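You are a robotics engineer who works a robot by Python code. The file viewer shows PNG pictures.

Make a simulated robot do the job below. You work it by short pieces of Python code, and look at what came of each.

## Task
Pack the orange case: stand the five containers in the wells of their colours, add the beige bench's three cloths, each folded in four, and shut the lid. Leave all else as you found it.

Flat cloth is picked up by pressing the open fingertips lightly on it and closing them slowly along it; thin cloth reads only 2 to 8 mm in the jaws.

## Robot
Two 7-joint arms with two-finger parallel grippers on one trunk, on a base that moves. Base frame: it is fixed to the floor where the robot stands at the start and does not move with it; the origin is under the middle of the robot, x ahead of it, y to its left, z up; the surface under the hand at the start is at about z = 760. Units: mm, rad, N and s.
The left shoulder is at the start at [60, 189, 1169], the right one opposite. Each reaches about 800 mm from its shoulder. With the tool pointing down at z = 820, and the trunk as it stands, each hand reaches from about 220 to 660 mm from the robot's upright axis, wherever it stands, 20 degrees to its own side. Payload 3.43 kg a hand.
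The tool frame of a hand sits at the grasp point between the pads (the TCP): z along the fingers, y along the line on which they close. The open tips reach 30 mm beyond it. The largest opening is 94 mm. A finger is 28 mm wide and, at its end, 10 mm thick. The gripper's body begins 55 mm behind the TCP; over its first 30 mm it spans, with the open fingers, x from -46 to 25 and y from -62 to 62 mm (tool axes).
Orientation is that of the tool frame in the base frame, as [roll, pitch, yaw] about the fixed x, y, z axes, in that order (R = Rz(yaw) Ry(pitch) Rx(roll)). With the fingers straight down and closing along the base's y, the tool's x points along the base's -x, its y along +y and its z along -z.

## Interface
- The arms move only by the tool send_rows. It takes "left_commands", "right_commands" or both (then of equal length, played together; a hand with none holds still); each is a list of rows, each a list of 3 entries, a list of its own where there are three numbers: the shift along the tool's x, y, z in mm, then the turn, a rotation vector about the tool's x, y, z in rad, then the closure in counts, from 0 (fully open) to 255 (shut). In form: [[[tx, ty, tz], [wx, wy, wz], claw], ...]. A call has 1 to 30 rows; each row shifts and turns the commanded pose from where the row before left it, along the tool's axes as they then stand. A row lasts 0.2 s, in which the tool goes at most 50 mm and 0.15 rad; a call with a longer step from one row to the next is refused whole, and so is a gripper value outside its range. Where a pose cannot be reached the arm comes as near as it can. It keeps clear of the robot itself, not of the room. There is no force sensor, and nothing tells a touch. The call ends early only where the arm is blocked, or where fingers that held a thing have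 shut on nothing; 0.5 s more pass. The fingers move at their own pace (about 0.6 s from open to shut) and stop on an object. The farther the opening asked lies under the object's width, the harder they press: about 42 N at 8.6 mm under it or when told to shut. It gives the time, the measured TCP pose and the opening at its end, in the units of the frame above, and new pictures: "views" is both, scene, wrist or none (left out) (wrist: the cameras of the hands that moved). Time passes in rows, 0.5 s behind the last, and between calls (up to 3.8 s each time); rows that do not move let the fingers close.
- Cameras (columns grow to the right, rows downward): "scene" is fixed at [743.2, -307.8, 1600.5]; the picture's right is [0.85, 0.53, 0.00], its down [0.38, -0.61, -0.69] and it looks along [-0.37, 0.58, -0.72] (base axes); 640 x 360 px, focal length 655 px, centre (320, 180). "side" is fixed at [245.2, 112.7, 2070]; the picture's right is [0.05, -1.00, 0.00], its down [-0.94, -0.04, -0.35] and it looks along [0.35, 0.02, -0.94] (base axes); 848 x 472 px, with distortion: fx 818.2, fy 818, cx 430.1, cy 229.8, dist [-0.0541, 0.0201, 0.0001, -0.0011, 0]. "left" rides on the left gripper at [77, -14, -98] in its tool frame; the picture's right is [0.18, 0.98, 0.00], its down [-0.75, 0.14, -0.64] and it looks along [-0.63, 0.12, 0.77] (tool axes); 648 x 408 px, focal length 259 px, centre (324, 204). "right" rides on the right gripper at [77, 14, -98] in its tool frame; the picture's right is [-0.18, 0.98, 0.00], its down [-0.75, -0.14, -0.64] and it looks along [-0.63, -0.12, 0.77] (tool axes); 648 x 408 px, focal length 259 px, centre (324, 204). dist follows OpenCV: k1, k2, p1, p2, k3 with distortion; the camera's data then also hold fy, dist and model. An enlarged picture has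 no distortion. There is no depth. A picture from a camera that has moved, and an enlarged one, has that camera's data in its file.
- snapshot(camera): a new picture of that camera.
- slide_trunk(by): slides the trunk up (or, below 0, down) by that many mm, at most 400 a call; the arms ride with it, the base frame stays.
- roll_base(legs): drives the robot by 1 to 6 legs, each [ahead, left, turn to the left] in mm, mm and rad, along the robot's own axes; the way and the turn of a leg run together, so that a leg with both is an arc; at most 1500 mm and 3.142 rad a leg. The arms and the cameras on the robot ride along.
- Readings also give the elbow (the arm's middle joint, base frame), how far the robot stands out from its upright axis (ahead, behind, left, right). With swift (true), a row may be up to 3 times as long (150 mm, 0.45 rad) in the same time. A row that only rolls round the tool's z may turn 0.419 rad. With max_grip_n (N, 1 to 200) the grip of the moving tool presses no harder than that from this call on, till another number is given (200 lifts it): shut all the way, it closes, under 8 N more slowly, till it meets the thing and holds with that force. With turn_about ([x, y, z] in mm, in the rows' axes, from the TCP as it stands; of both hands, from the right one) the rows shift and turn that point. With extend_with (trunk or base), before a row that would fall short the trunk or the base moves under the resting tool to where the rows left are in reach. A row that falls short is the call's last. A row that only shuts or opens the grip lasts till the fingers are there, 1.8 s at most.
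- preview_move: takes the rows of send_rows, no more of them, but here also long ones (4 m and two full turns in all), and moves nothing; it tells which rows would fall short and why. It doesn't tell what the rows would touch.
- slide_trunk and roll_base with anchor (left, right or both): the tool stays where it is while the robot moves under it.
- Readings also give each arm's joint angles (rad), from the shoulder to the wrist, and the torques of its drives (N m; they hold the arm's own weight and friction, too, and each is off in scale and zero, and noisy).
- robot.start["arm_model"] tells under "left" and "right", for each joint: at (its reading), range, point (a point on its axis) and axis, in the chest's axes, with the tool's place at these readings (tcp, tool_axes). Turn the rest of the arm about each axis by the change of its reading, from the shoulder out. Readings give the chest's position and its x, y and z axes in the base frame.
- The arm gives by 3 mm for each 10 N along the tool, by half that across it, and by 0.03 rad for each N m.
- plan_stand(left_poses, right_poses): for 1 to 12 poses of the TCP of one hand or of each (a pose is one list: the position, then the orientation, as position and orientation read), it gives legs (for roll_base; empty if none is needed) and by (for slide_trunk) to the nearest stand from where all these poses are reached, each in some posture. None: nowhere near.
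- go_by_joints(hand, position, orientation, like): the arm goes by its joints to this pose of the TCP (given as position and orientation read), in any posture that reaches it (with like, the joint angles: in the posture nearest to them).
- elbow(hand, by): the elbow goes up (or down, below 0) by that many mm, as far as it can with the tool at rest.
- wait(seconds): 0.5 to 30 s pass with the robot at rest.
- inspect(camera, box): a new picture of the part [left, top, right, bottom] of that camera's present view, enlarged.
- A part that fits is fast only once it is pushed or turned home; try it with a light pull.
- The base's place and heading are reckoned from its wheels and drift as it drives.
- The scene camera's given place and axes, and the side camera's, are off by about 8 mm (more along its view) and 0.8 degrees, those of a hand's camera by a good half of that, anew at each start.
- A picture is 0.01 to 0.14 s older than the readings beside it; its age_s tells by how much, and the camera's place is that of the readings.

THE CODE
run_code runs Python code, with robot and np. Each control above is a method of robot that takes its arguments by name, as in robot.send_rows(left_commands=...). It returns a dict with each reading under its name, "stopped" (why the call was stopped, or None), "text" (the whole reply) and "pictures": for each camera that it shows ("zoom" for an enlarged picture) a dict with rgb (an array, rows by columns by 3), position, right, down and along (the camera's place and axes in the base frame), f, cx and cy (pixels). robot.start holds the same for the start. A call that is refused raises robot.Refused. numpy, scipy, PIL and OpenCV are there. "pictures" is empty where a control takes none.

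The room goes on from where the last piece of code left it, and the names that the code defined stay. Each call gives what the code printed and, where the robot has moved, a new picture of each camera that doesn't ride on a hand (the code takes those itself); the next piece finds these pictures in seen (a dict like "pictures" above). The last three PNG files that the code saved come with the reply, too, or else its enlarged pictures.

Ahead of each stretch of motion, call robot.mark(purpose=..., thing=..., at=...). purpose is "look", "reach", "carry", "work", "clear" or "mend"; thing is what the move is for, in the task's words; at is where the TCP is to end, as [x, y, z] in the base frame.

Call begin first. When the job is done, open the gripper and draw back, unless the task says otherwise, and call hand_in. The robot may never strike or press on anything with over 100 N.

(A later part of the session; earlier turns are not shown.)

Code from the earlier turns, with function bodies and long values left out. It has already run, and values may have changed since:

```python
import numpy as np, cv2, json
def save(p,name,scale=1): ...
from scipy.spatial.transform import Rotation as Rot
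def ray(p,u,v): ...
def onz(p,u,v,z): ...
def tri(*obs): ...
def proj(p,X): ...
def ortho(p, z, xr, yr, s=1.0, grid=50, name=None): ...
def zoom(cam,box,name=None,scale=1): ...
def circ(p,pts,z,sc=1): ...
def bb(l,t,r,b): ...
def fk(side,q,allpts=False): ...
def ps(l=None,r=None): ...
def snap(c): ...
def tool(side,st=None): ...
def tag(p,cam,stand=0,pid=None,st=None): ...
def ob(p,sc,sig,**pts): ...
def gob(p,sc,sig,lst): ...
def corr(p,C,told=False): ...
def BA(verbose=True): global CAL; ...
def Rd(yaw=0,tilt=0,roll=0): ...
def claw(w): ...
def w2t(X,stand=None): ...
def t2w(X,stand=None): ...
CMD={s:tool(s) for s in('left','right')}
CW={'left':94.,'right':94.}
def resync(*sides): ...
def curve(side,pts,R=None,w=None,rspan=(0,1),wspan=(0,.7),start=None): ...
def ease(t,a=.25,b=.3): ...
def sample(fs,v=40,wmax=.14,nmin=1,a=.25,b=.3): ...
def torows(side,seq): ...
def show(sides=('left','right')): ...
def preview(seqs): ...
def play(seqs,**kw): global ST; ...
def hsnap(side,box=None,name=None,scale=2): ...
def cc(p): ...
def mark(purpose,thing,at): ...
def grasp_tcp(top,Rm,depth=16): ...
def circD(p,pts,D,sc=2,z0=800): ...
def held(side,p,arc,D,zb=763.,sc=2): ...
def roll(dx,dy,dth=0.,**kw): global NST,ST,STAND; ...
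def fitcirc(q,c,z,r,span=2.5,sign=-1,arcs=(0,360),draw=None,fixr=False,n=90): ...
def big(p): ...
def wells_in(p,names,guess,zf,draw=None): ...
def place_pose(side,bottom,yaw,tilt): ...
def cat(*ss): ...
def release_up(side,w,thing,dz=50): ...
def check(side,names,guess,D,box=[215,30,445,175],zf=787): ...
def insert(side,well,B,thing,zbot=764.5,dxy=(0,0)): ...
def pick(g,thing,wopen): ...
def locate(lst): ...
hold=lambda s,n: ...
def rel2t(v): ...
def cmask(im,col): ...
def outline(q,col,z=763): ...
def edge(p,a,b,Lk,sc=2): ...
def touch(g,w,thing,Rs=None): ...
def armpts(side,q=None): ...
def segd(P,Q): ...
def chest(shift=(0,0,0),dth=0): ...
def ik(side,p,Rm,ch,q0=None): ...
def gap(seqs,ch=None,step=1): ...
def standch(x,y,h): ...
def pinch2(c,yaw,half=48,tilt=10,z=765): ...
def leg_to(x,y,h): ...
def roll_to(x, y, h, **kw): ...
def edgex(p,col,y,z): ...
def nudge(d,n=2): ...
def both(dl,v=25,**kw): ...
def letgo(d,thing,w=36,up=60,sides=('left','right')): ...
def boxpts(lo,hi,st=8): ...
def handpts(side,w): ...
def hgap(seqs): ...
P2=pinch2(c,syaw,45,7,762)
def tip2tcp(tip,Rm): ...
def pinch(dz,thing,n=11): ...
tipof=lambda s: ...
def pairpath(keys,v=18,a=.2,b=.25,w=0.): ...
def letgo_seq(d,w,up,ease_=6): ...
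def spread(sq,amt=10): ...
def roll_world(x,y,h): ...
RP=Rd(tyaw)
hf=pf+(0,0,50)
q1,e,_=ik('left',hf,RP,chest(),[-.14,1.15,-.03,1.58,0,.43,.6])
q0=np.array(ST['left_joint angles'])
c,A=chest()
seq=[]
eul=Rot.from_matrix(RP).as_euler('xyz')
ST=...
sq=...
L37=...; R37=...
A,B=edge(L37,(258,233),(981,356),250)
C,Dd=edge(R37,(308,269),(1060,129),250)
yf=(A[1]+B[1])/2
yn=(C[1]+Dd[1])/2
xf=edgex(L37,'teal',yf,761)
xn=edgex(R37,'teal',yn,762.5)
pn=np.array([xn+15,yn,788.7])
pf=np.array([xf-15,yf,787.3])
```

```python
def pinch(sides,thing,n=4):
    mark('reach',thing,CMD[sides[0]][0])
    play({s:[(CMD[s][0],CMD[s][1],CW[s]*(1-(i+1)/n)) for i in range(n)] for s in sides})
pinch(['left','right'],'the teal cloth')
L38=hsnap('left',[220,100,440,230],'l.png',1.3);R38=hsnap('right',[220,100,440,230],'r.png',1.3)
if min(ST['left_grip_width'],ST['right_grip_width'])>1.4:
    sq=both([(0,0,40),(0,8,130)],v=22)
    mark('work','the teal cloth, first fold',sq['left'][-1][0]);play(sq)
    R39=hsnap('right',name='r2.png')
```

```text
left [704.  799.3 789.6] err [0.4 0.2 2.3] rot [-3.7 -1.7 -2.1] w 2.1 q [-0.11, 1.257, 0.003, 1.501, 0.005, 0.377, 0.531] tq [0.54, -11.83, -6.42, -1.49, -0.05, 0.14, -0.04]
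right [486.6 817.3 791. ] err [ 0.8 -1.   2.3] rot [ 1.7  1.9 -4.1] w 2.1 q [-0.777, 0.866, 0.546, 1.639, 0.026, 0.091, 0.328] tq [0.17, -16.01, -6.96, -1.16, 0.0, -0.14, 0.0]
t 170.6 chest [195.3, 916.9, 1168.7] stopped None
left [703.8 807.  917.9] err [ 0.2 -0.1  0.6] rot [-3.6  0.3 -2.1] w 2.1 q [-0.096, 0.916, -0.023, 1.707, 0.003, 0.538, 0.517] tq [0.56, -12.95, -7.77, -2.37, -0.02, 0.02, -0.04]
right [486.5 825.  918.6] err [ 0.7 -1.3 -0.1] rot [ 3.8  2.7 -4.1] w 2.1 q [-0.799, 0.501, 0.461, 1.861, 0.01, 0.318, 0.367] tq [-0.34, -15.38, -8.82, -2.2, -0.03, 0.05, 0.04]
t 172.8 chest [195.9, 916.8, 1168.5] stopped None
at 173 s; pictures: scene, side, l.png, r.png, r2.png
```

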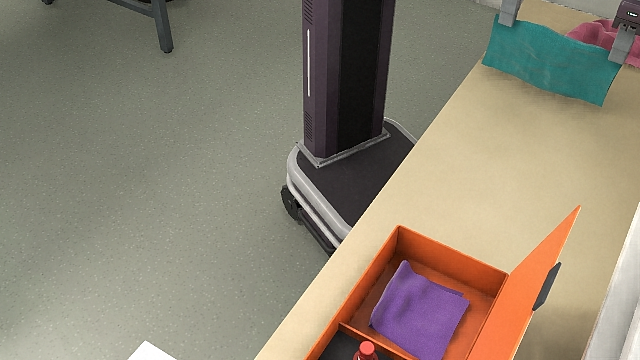

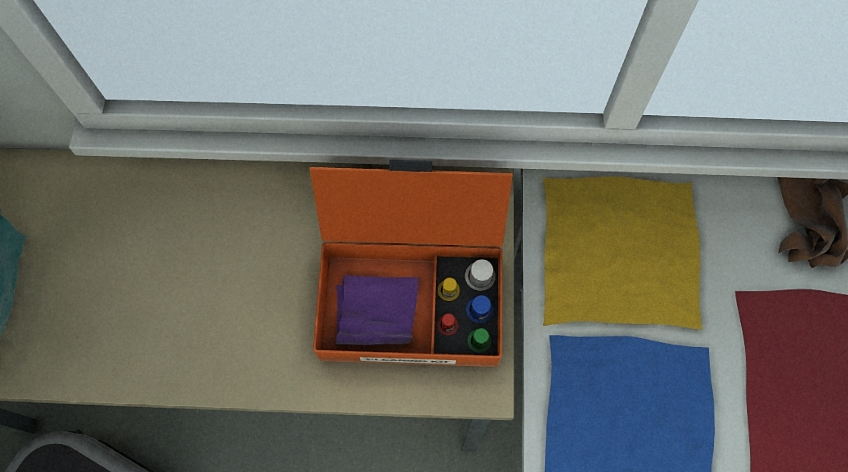

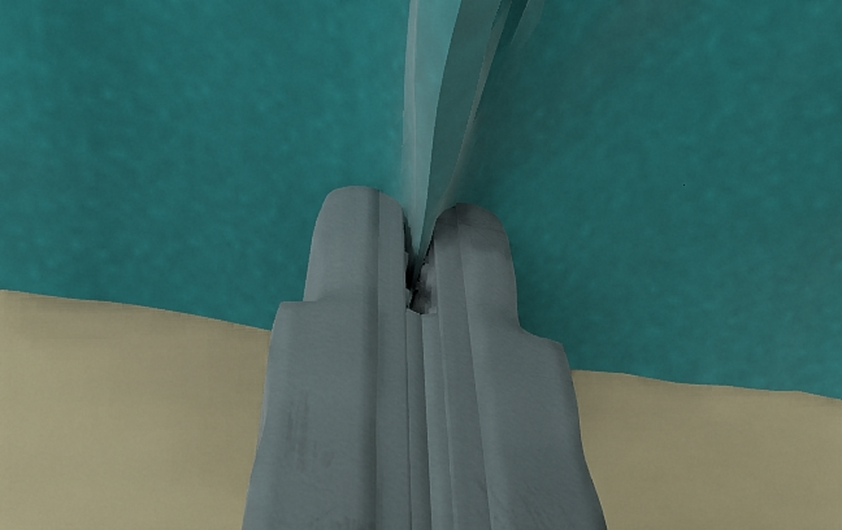

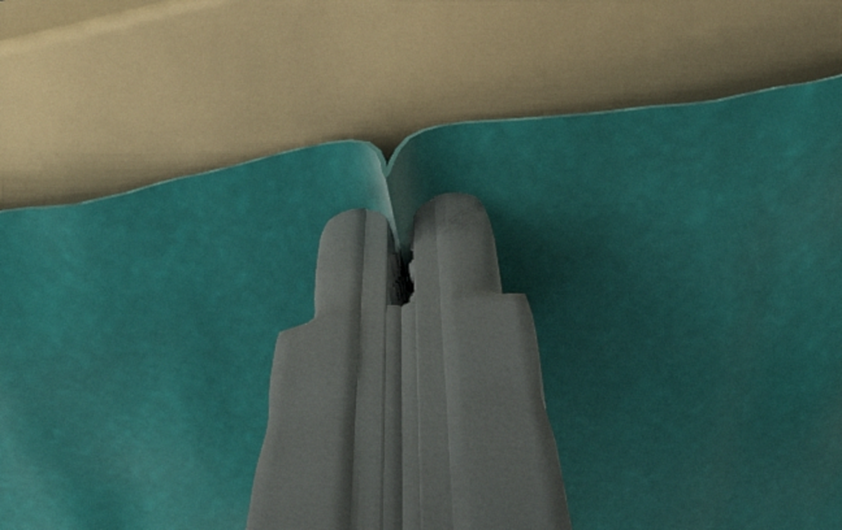

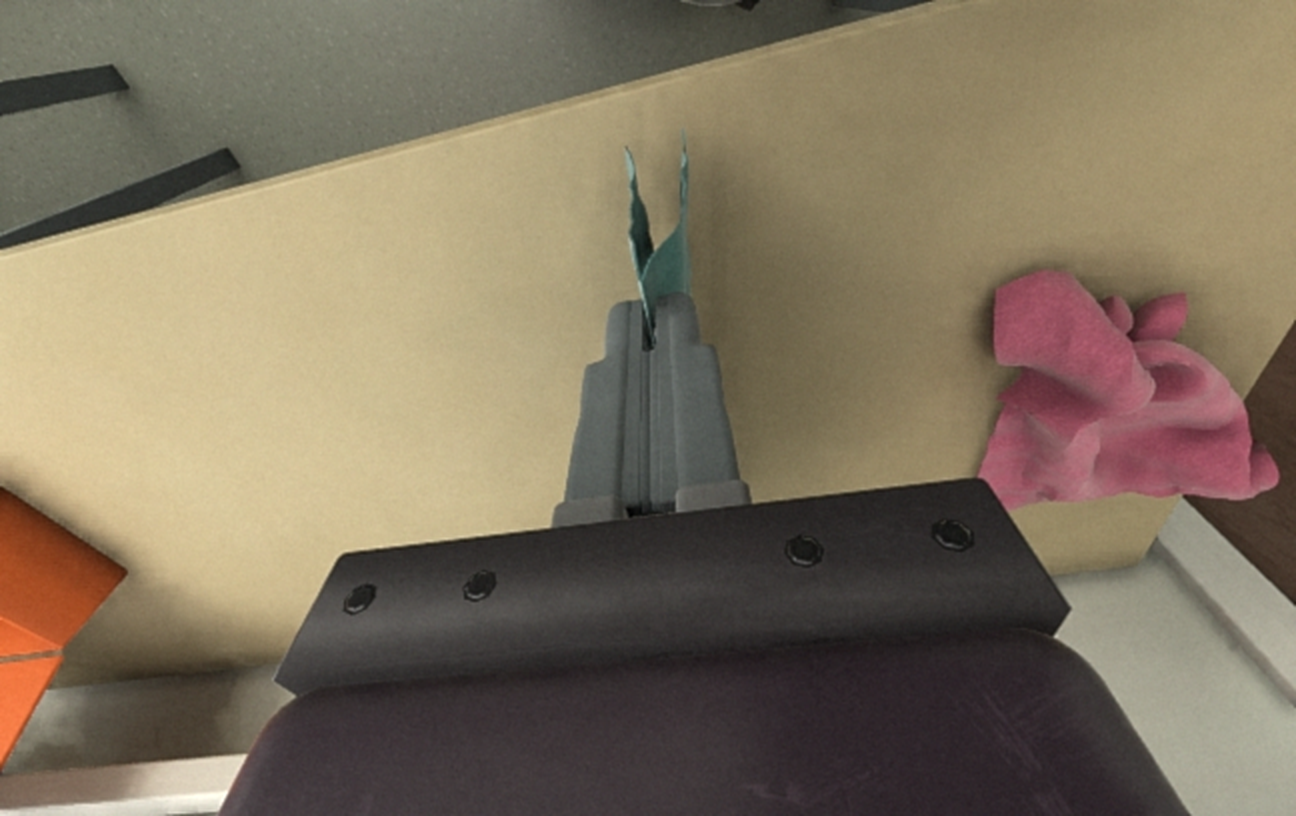

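```python
u=np.array([-.06,-1,0]);Z=np.array([0,0,1.])
sq=both([u*6-15*Z,u*48-29*Z,u*102-80*Z,u*134-122*Z],v=18,a=.15,b=.25)
gap(sq,step=4);preview(sq)
mark('work','the teal cloth, first fold',sq['left'][-1][0]);play(sq)
L40=hsnap('left',name='l.png');R40=hsnap('right',name='r.png')
```

```text
arm gap 147 152 149 149 q [-0.32, 1.47, -0.12, 1.07, -0.0, 0.71, 0.75] [-0.4, 0.81, 0.59, 1.71, -0.0, 0.03, -0.02]
13 rows: every row is in reach
left [694.7 672.9 795.4] err [-0.8 -0.2  0.1] rot [-1.4  2.1 -2.1] w 2.1 q [-0.321, 1.454, -0.091, 1.079, 0.002, 0.698, 0.742] tq [0.61, -15.52, -9.0, -2.85, -0.03, -0.13, -0.08]
right [477.7 691.4 796.4] err [-0.  -0.9 -0.3] rot [-0.6  0.  -4.1] w 2.1 q [-0.403, 0.801, 0.602, 1.702, -0.002, 0.035, -0.017] tq [0.41, -16.68, -7.0, -0.47, -0.07, 0.06, 0.04]
t 177.4 chest [196.1, 915.7, 1168.7] stopped None
at 177 s; pictures: scene, side, l.png, r.png
```

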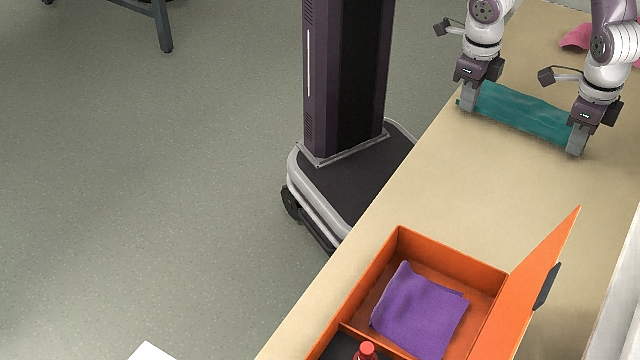

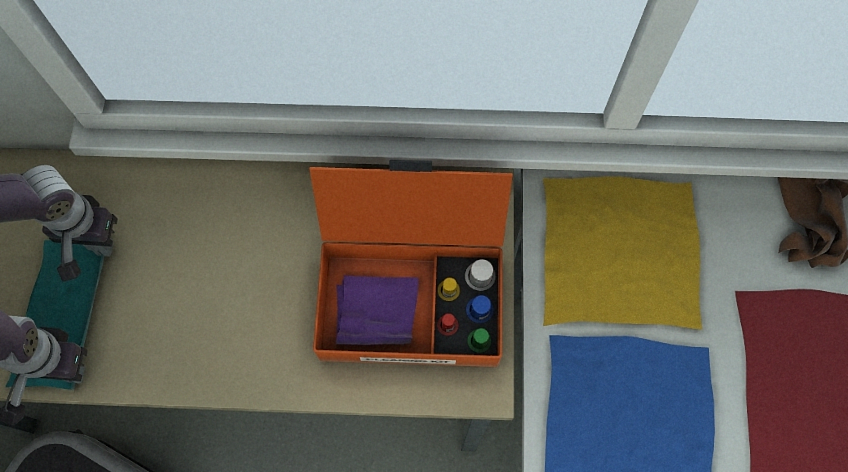

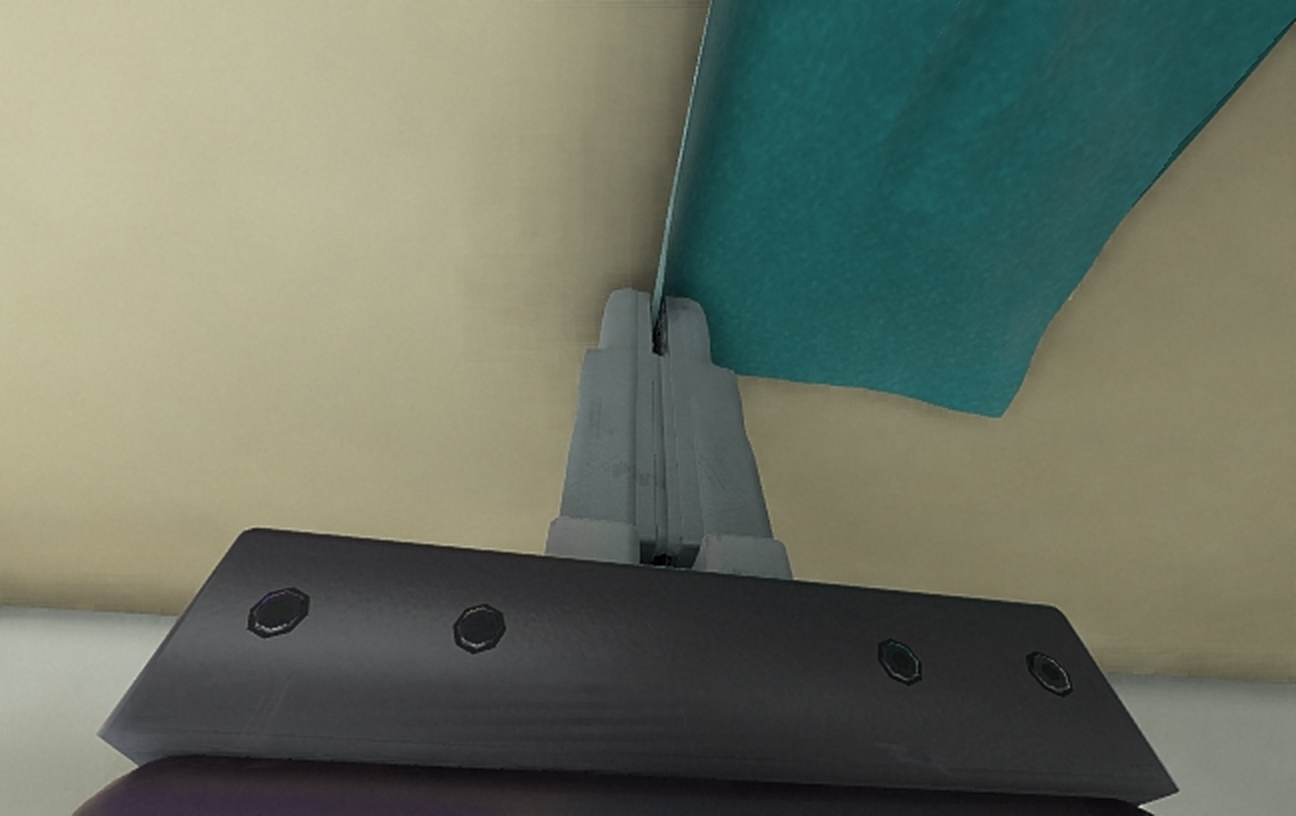

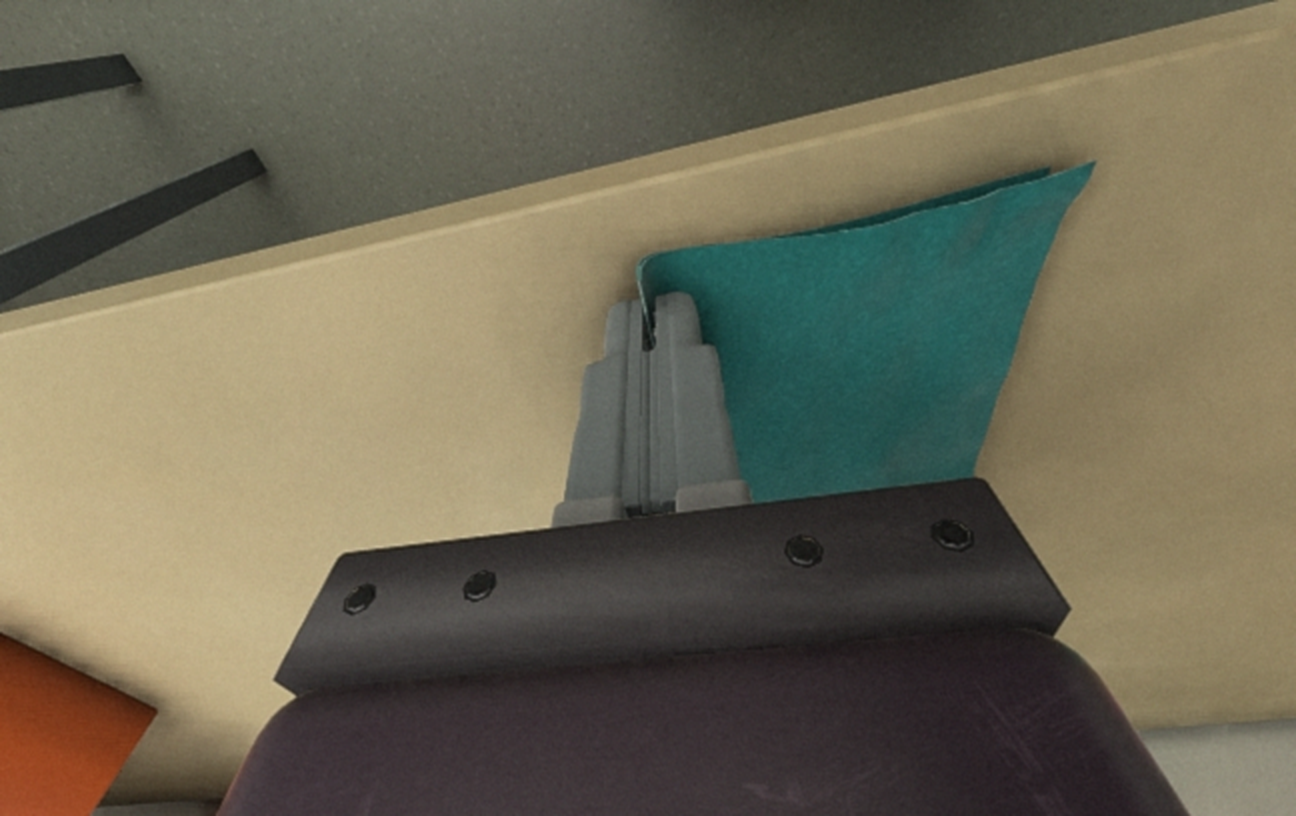

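```python
letgo(u,'the teal cloth')
L41=hsnap('left',name='l.png');R41=hsnap('right',name='r.png');SC41=tag(zoom('scene',[430,50,640,190],'z1.png',2),'scene')
```

```text
left [693.5 648.6 855.7] err [-0.6 -0.5  0.4] rot [-0.2  3.  -2.1] w 36.0 q [-0.353, 1.365, -0.124, 1.077, 0.003, 0.826, 0.775] tq [0.52, -15.13, -9.56, -3.34, -0.01, 0.11, -0.03]
right [476.7 668.  857. ] err [ 0.4 -0.3  0.3] rot [ 1.8  2.9 -4.1] w 36.0 q [-0.33, 0.618, 0.565, 1.822, 0.009, 0.138, -0.101] tq [-0.18, -15.98, -8.19, -1.5, 0.0, 0.07, 0.03]
t 179.9 chest [196.0, 915.5, 1168.7] stopped None
at 180 s; pictures: scene, side, l.png, r.png, z1.png
```

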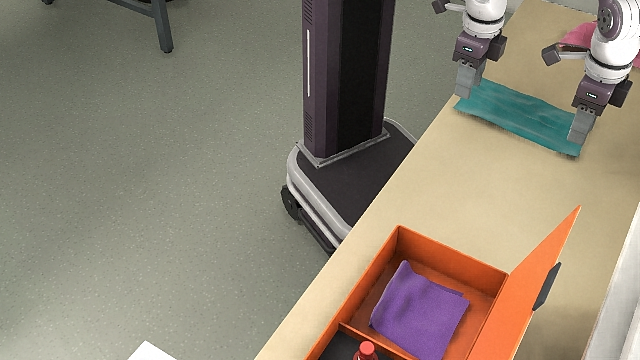

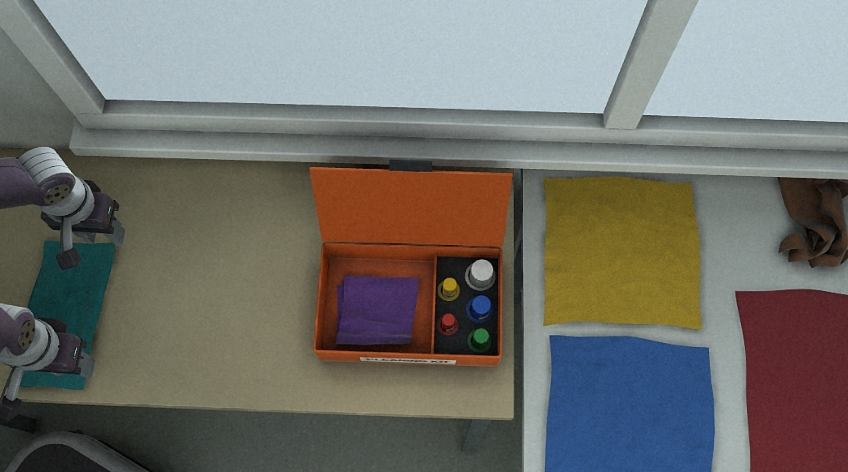

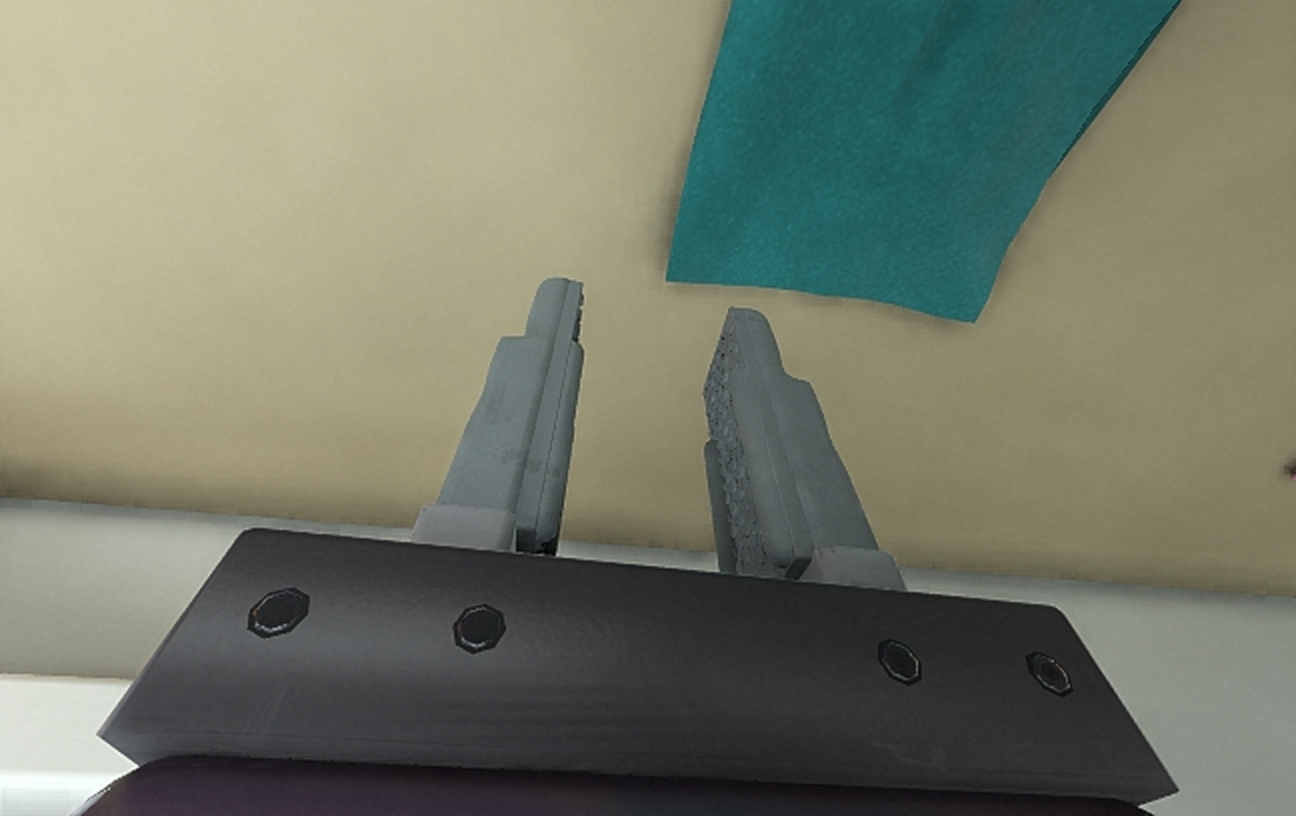

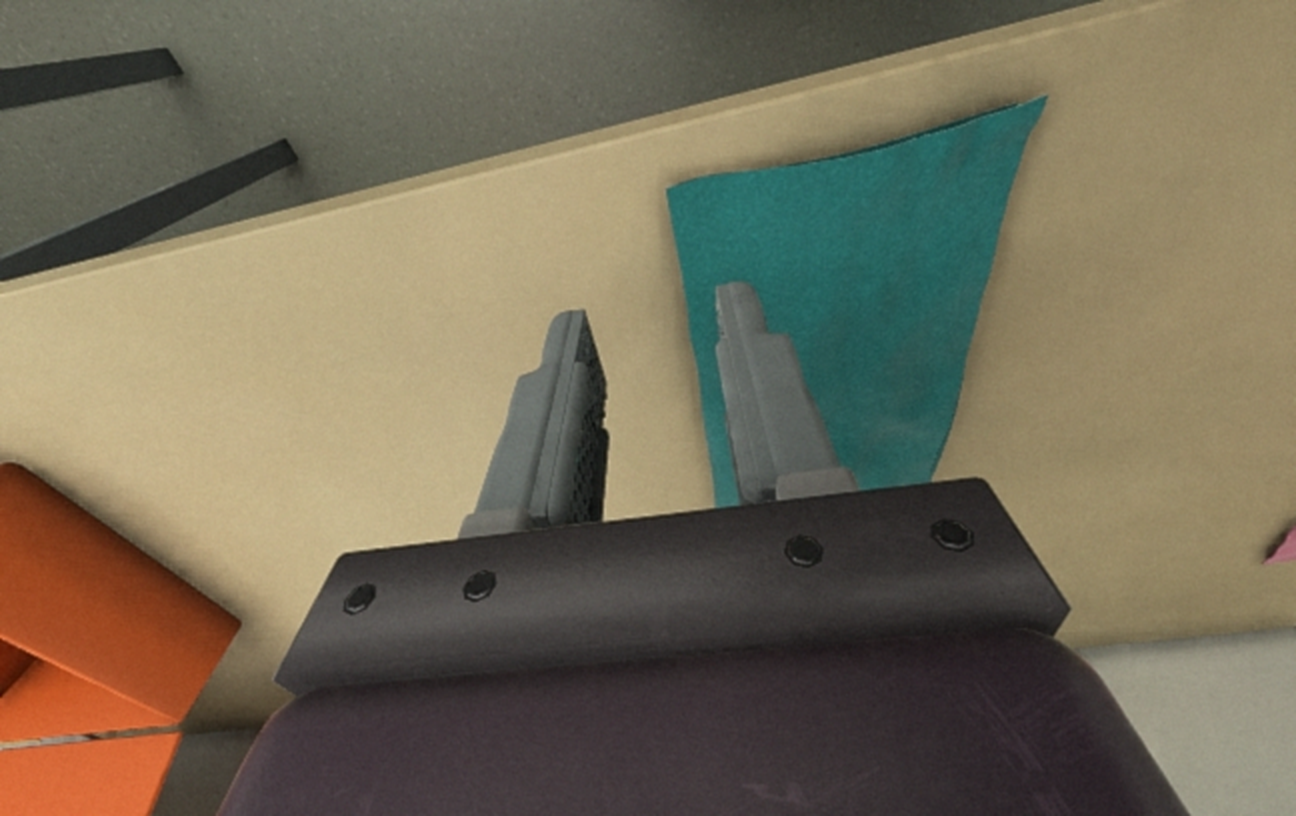

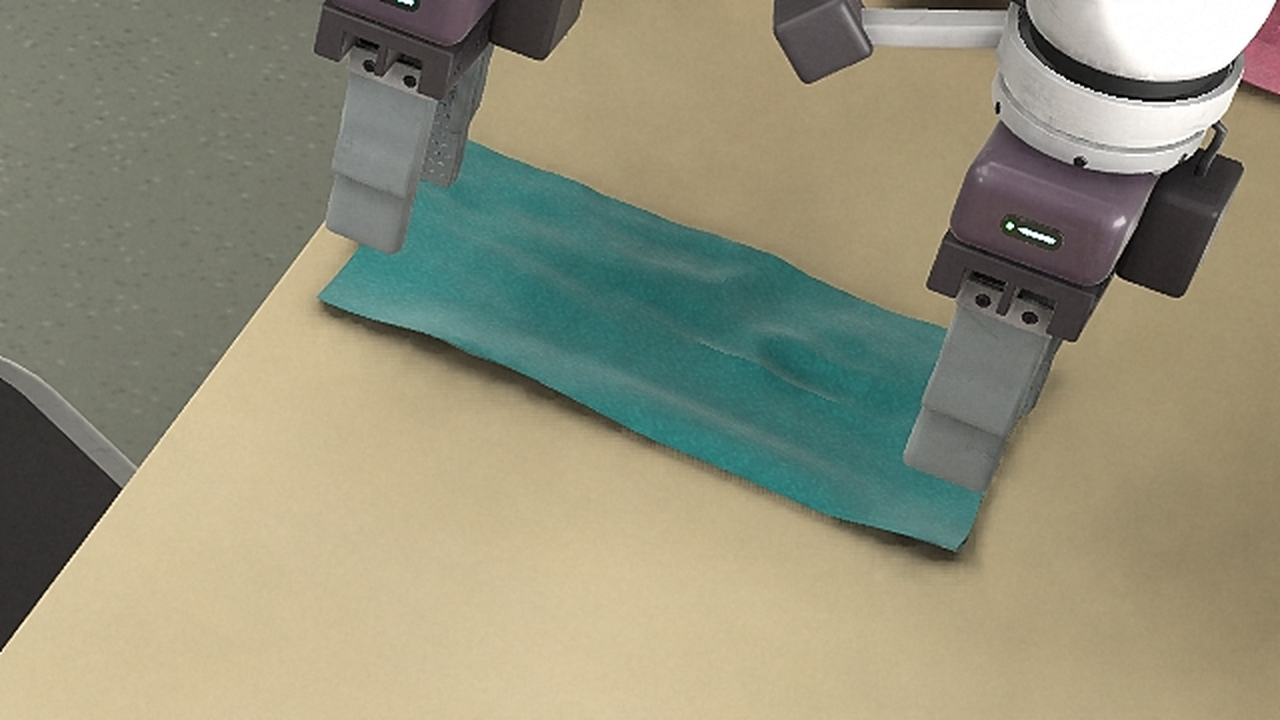

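```python
q=cc(L41);f1,f2=onz(q,666/2,281/2,765),onz(q,976/2,322/2,764);q=cc(R41);n1,n2=onz(q,667/2,189/2,767),onz(q,1047/2,96/2,766);print(f1,f2,n1,n2)
c=(f1+f2+n1+n2)/4;d=(f1+f2-n1-n2);syaw=np.degrees(np.arctan2(d[1],d[0]));print(c,syaw,np.linalg.norm(d)/2)
def to_pinch2(c,syaw,w=36):
    global P2
    P2=pinch2(c,syaw,45,7,762);H2={s:v[0]+(0,3 if s=='left' else -3,45) for s,v in P2.items()}
    return sample({'left':curve('left',[H2['left']+(80,-15,28),H2['left']+(20,18,12),H2['left']],P2['left'][1],w),'right':curve('right',[H2['right']+(-96,-25,28),H2['right']+(-20,-15,12),H2['right']],P2['right'][1],w)},v=30)
sq=to_pinch2(c,syaw);full={s:l+[(P2[s][0],P2[s][1],36)] for s,l in sq.items()}
hgap(full);gap(full,step=3);preview(full)
```

```text
[704.6 657.  765. ] [709.5 782.9 764. ] [453.2 678.2 767. ] [456.8 804.  766. ]
[581.  730.5 765.5] -4.805571934957541 252.9968898098627
hand gap 66 59 52 52 67 77 76 70 61 56 54 45 35 28 26 20
case gap 311 319 321 316 314 313 314 303 292 284 280 279 279 280 280 274
arm gap 165 182 176 166 146 130 q [-0.29, 0.73, 0.84, 1.37, 0.66, 0.15, -1.52] [-0.34, 0.95, 0.58, 1.23, 0.31, 0.41, -1.92]
16 rows: every row is in reach
at 180 s; pictures: scene, side
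```

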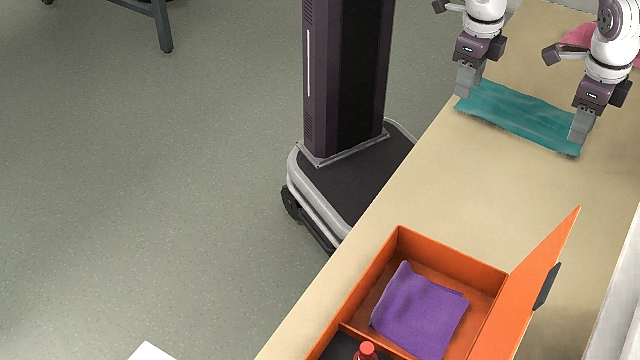

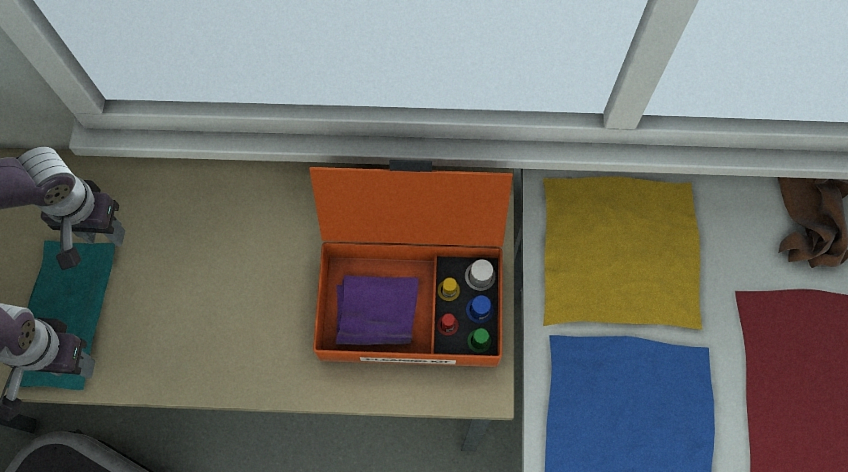

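```python
mark('reach','the teal cloth',P2['left'][0]);play(sq)
L42=hsnap('left',name='l.png');R42=hsnap('right',name='r.png');L42z=hsnap('left',[230,70,430,170],'z1.png')
```

```text
left [584.6 782.4 837.6] err [-0.5  0.4  0.8] rot [ 1.1 -0.7 -1.9] w 36.0 q [-0.286, 0.747, 0.499, 1.724, 0.787, 0.129, -1.653] tq [0.64, -11.43, -6.69, -1.58, 0.01, 0.14, -0.09]
right [577.4 678.7 836.1] err [ 0.4 -0.4 -0.7] rot [-0.1  0.6  1.7] w 36.0 q [-0.335, 0.815, 0.572, 1.325, 0.283, 0.452, -1.904] tq [0.37, -20.63, -9.45, -2.39, 0.13, -0.03, -0.02]
t 183.4 chest [196.1, 915.9, 1168.2] stopped None
at 183 s; pictures: scene, side, l.png, r.png, z1.png
```

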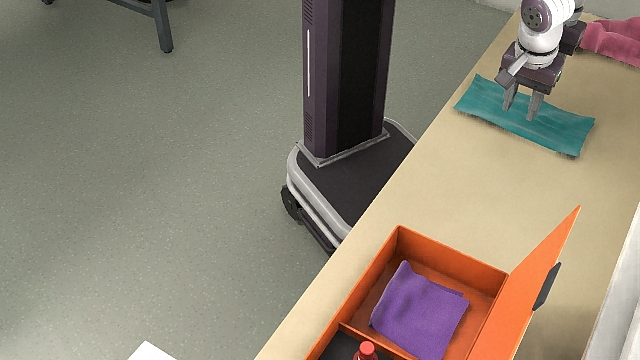

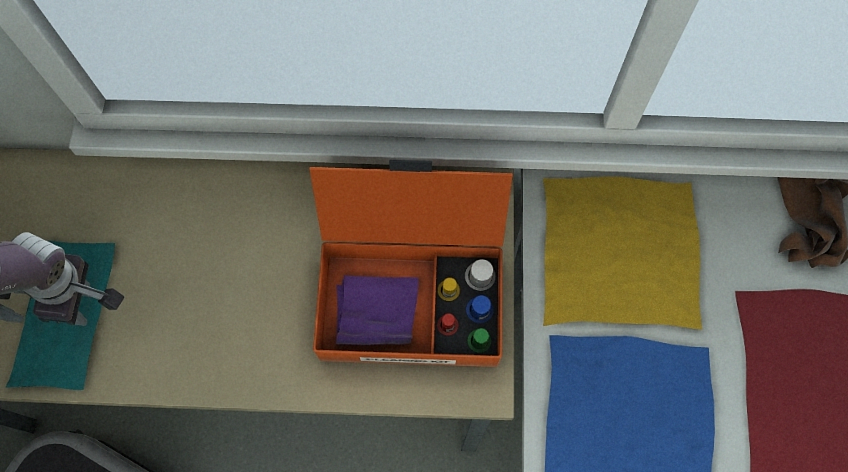

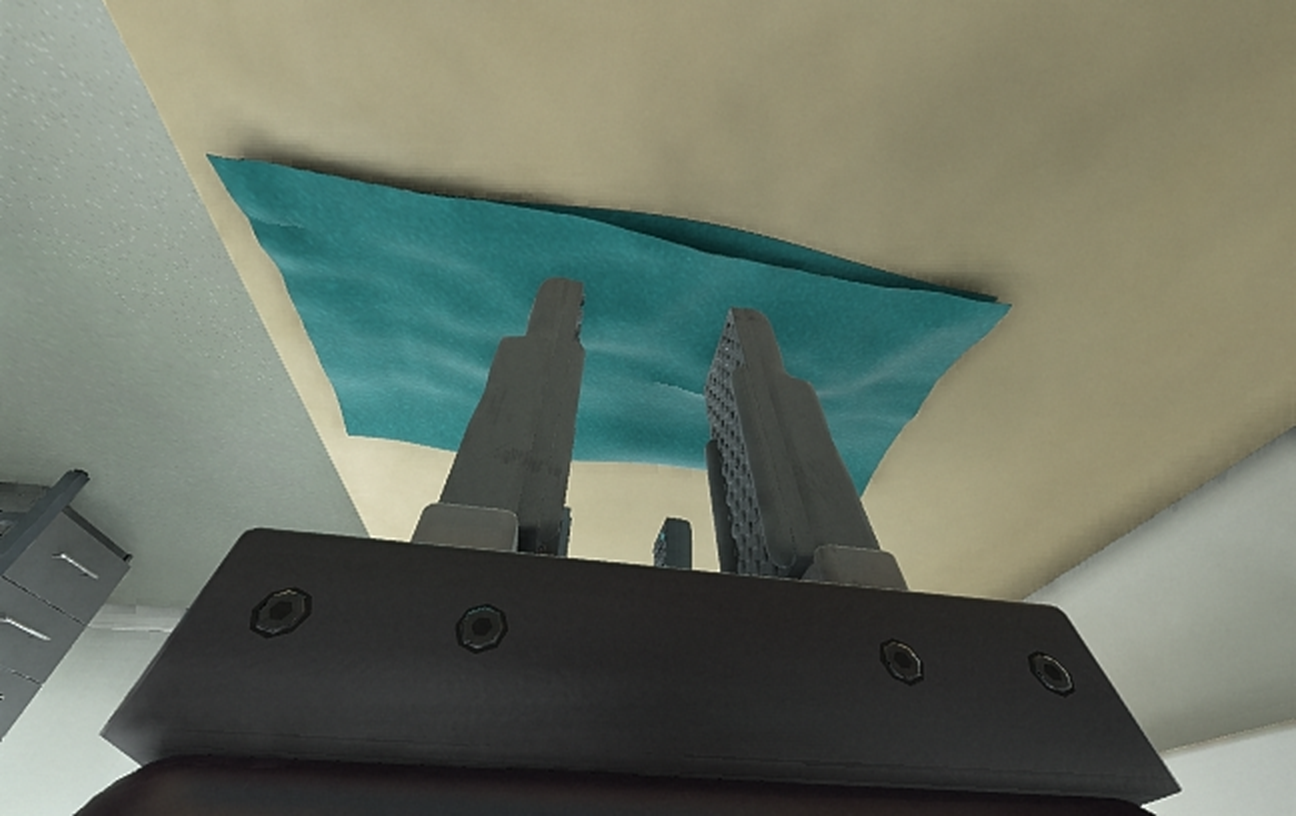

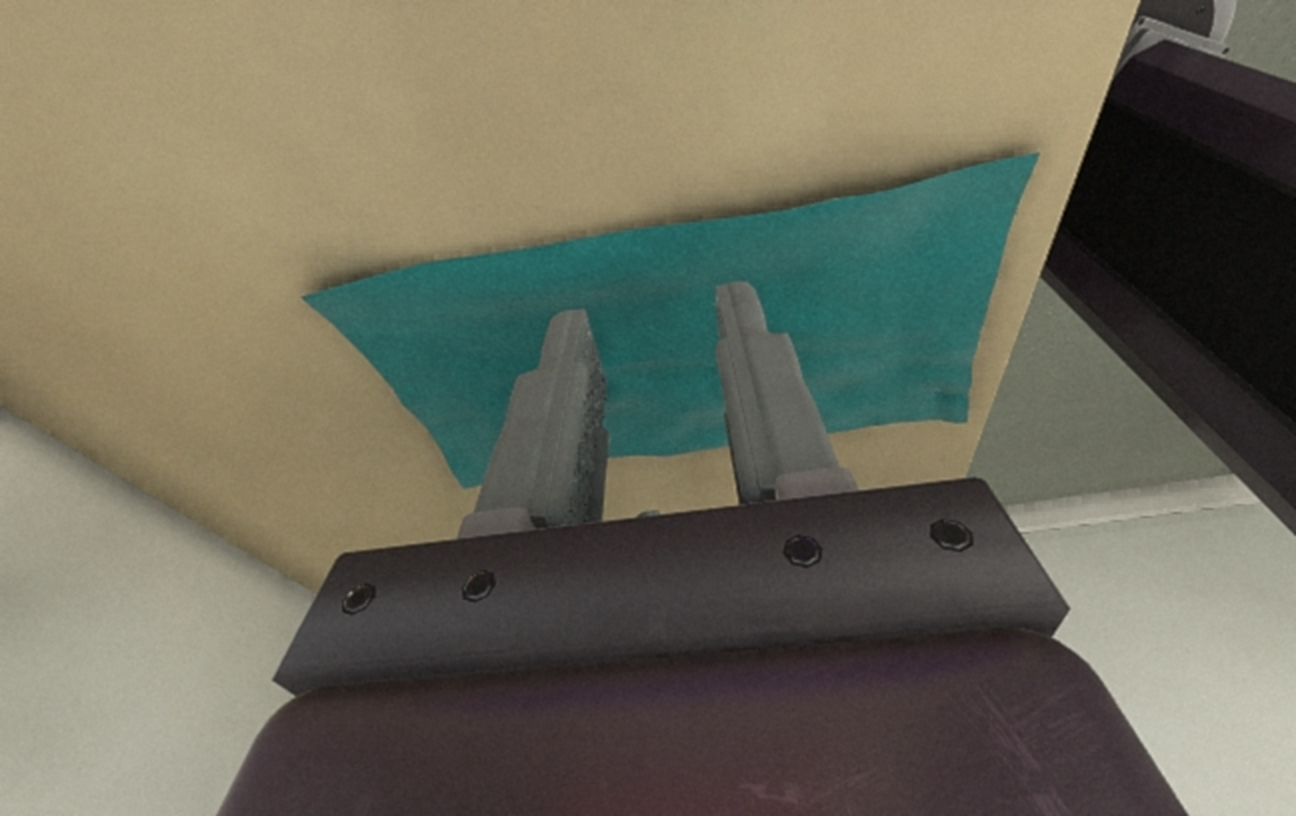

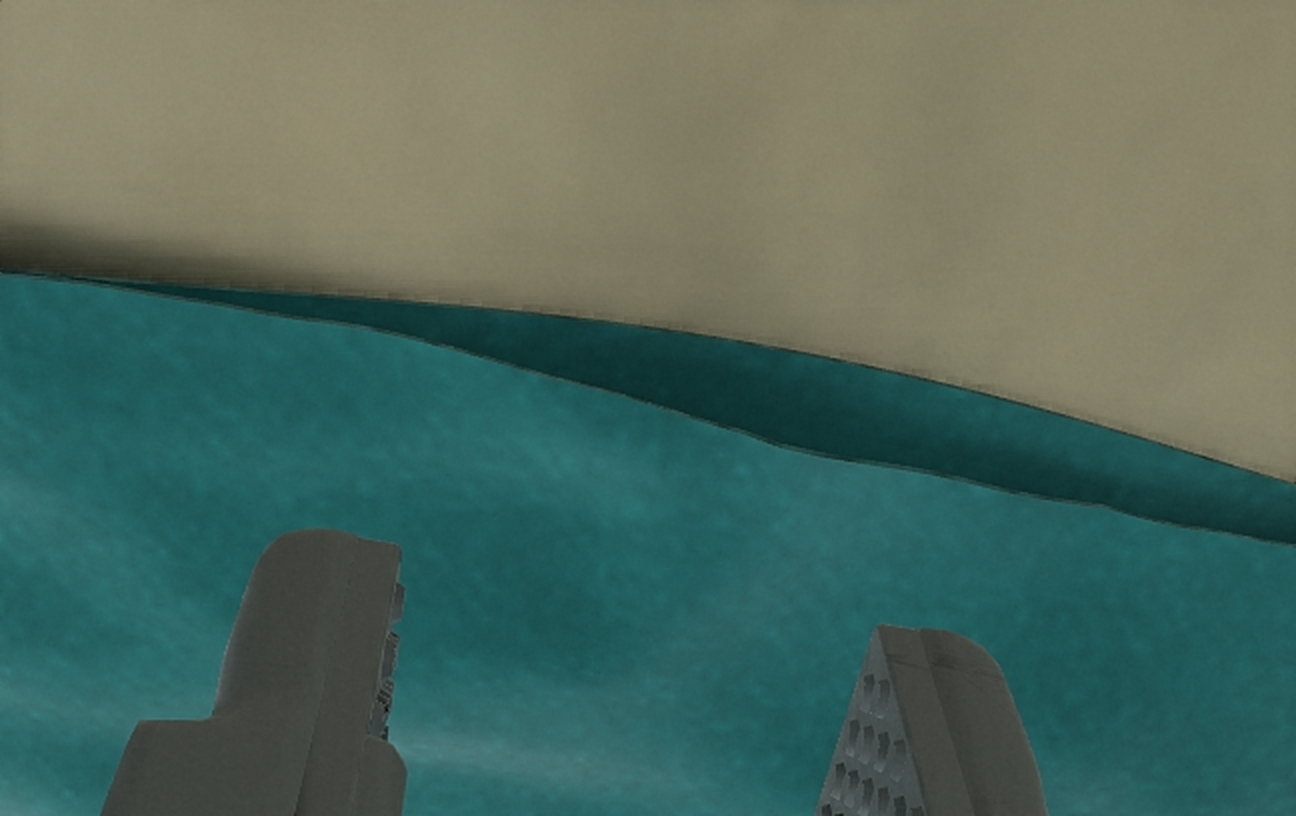

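```python
a,b=edge(L42,(205,154),(1008,302),251);a2,b2=edge(R42,(302,296),(1039,153),251)
ql,qr=cc(L42),cc(R42)
el=onz(ql,660/2,238/2,766);print('left top edge',el,'lower',onz(ql,660/2,215/2,761.5),[onz(ql,u_/2,v_/2,766) for u_,v_ in[(600,221),(720,256)]])
er=onz(qr,640/2,227/2,767);print('crease',er)
xl=(a[0]+b[0])/2+3;xr=(a2[0]+b2[0])/2+3
gl=tip2tcp([xl,el[1]-16,761.7],P2['left'][1]);gr=tip2tcp([xr,er[1]+16,761.7],P2['right'][1]);gl[2]=789.5;gr[2]=790;print(gl,gr)
hgap({'left':[(gl,P2['left'][1],36)],'right':[(gr,P2['right'][1],36)]})
```

```text
left [452.8 796.9 763. ] [709.8 773.6 763. ] len 258.0 ->z 767.1 mid [581.3 785.3 763. ]
right [706.9 659.7 763. ] [452.9 677.6 763. ] len 254.6 ->z 765.3 mid [579.9 668.6 763. ]
left top edge [585.6 786.5 766. ] lower [585.  791.7 761.5] [array([566.7, 790.1, 766. ]), array([605.5, 782.3, 766. ])]
crease [577.7 665.5 767. ]
[584.6 774.1 789.5] [582.6 677.9 790. ]
hand gap 18
case gap 270
at 183 s; pictures: none, as the robot has not moved
```

```python
touch({'left':gl,'right':gr},36,'the teal cloth')
ez=[tool(s)[0][2]-CMD[s][0][2] for s in CMD]
if min(ez)>1.4 and max(ez)<4.5:
    pinch(['left','right'],'the teal cloth')
L43=hsnap('left',[220,100,440,230],'l.png');R43=hsnap('right',[220,100,440,230],'r.png');L43f=hsnap('left',name='lf.png')
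```

```text
left [584.  774.5 791.7] err [-0.6  0.4  2.2] rot [0.2 0.6 0. ] w 36.0 q [-0.3, 0.827, 0.642, 1.511, 0.862, 0.12, -1.714] tq [0.62, -9.73, -6.06, -1.23, -0.1, -0.01, -0.06]
right [583.4 677.5 792. ] err [ 0.8 -0.4  2. ] rot [-0.5 -3.5  0.2] w 36.0 q [-0.335, 0.962, 0.567, 1.21, 0.3, 0.424, -1.925] tq [-0.42, -18.39, -7.68, -1.67, 0.09, -0.09, -0.02]
t 184.9 chest [195.1, 916.4, 1168.3] stopped None
left [584.2 774.2 791.7] err [-0.4  0.1  2.2] rot [ 1.3  1.5 -0.1] w 2.4 q [-0.302, 0.836, 0.625, 1.522, 0.853, 0.12, -1.703] tq [0.39, -9.34, -5.3, -0.94, -0.02, 0.28, -0.01]
right [583.3 677.4 792. ] err [ 0.7 -0.5  2. ] rot [ 4.5 -4.   0.2] w 0.0 q [-0.332, 0.96, 0.569, 1.21, 0.311, 0.426, -1.937] tq [0.25, -18.2, -8.06, -1.91, 0.0, -0.03, 0.0]
t 191.3 chest [195.3, 916.4, 1168.2] stopped None
at 191 s; pictures: scene, side, l.png, r.png, lf.png
```

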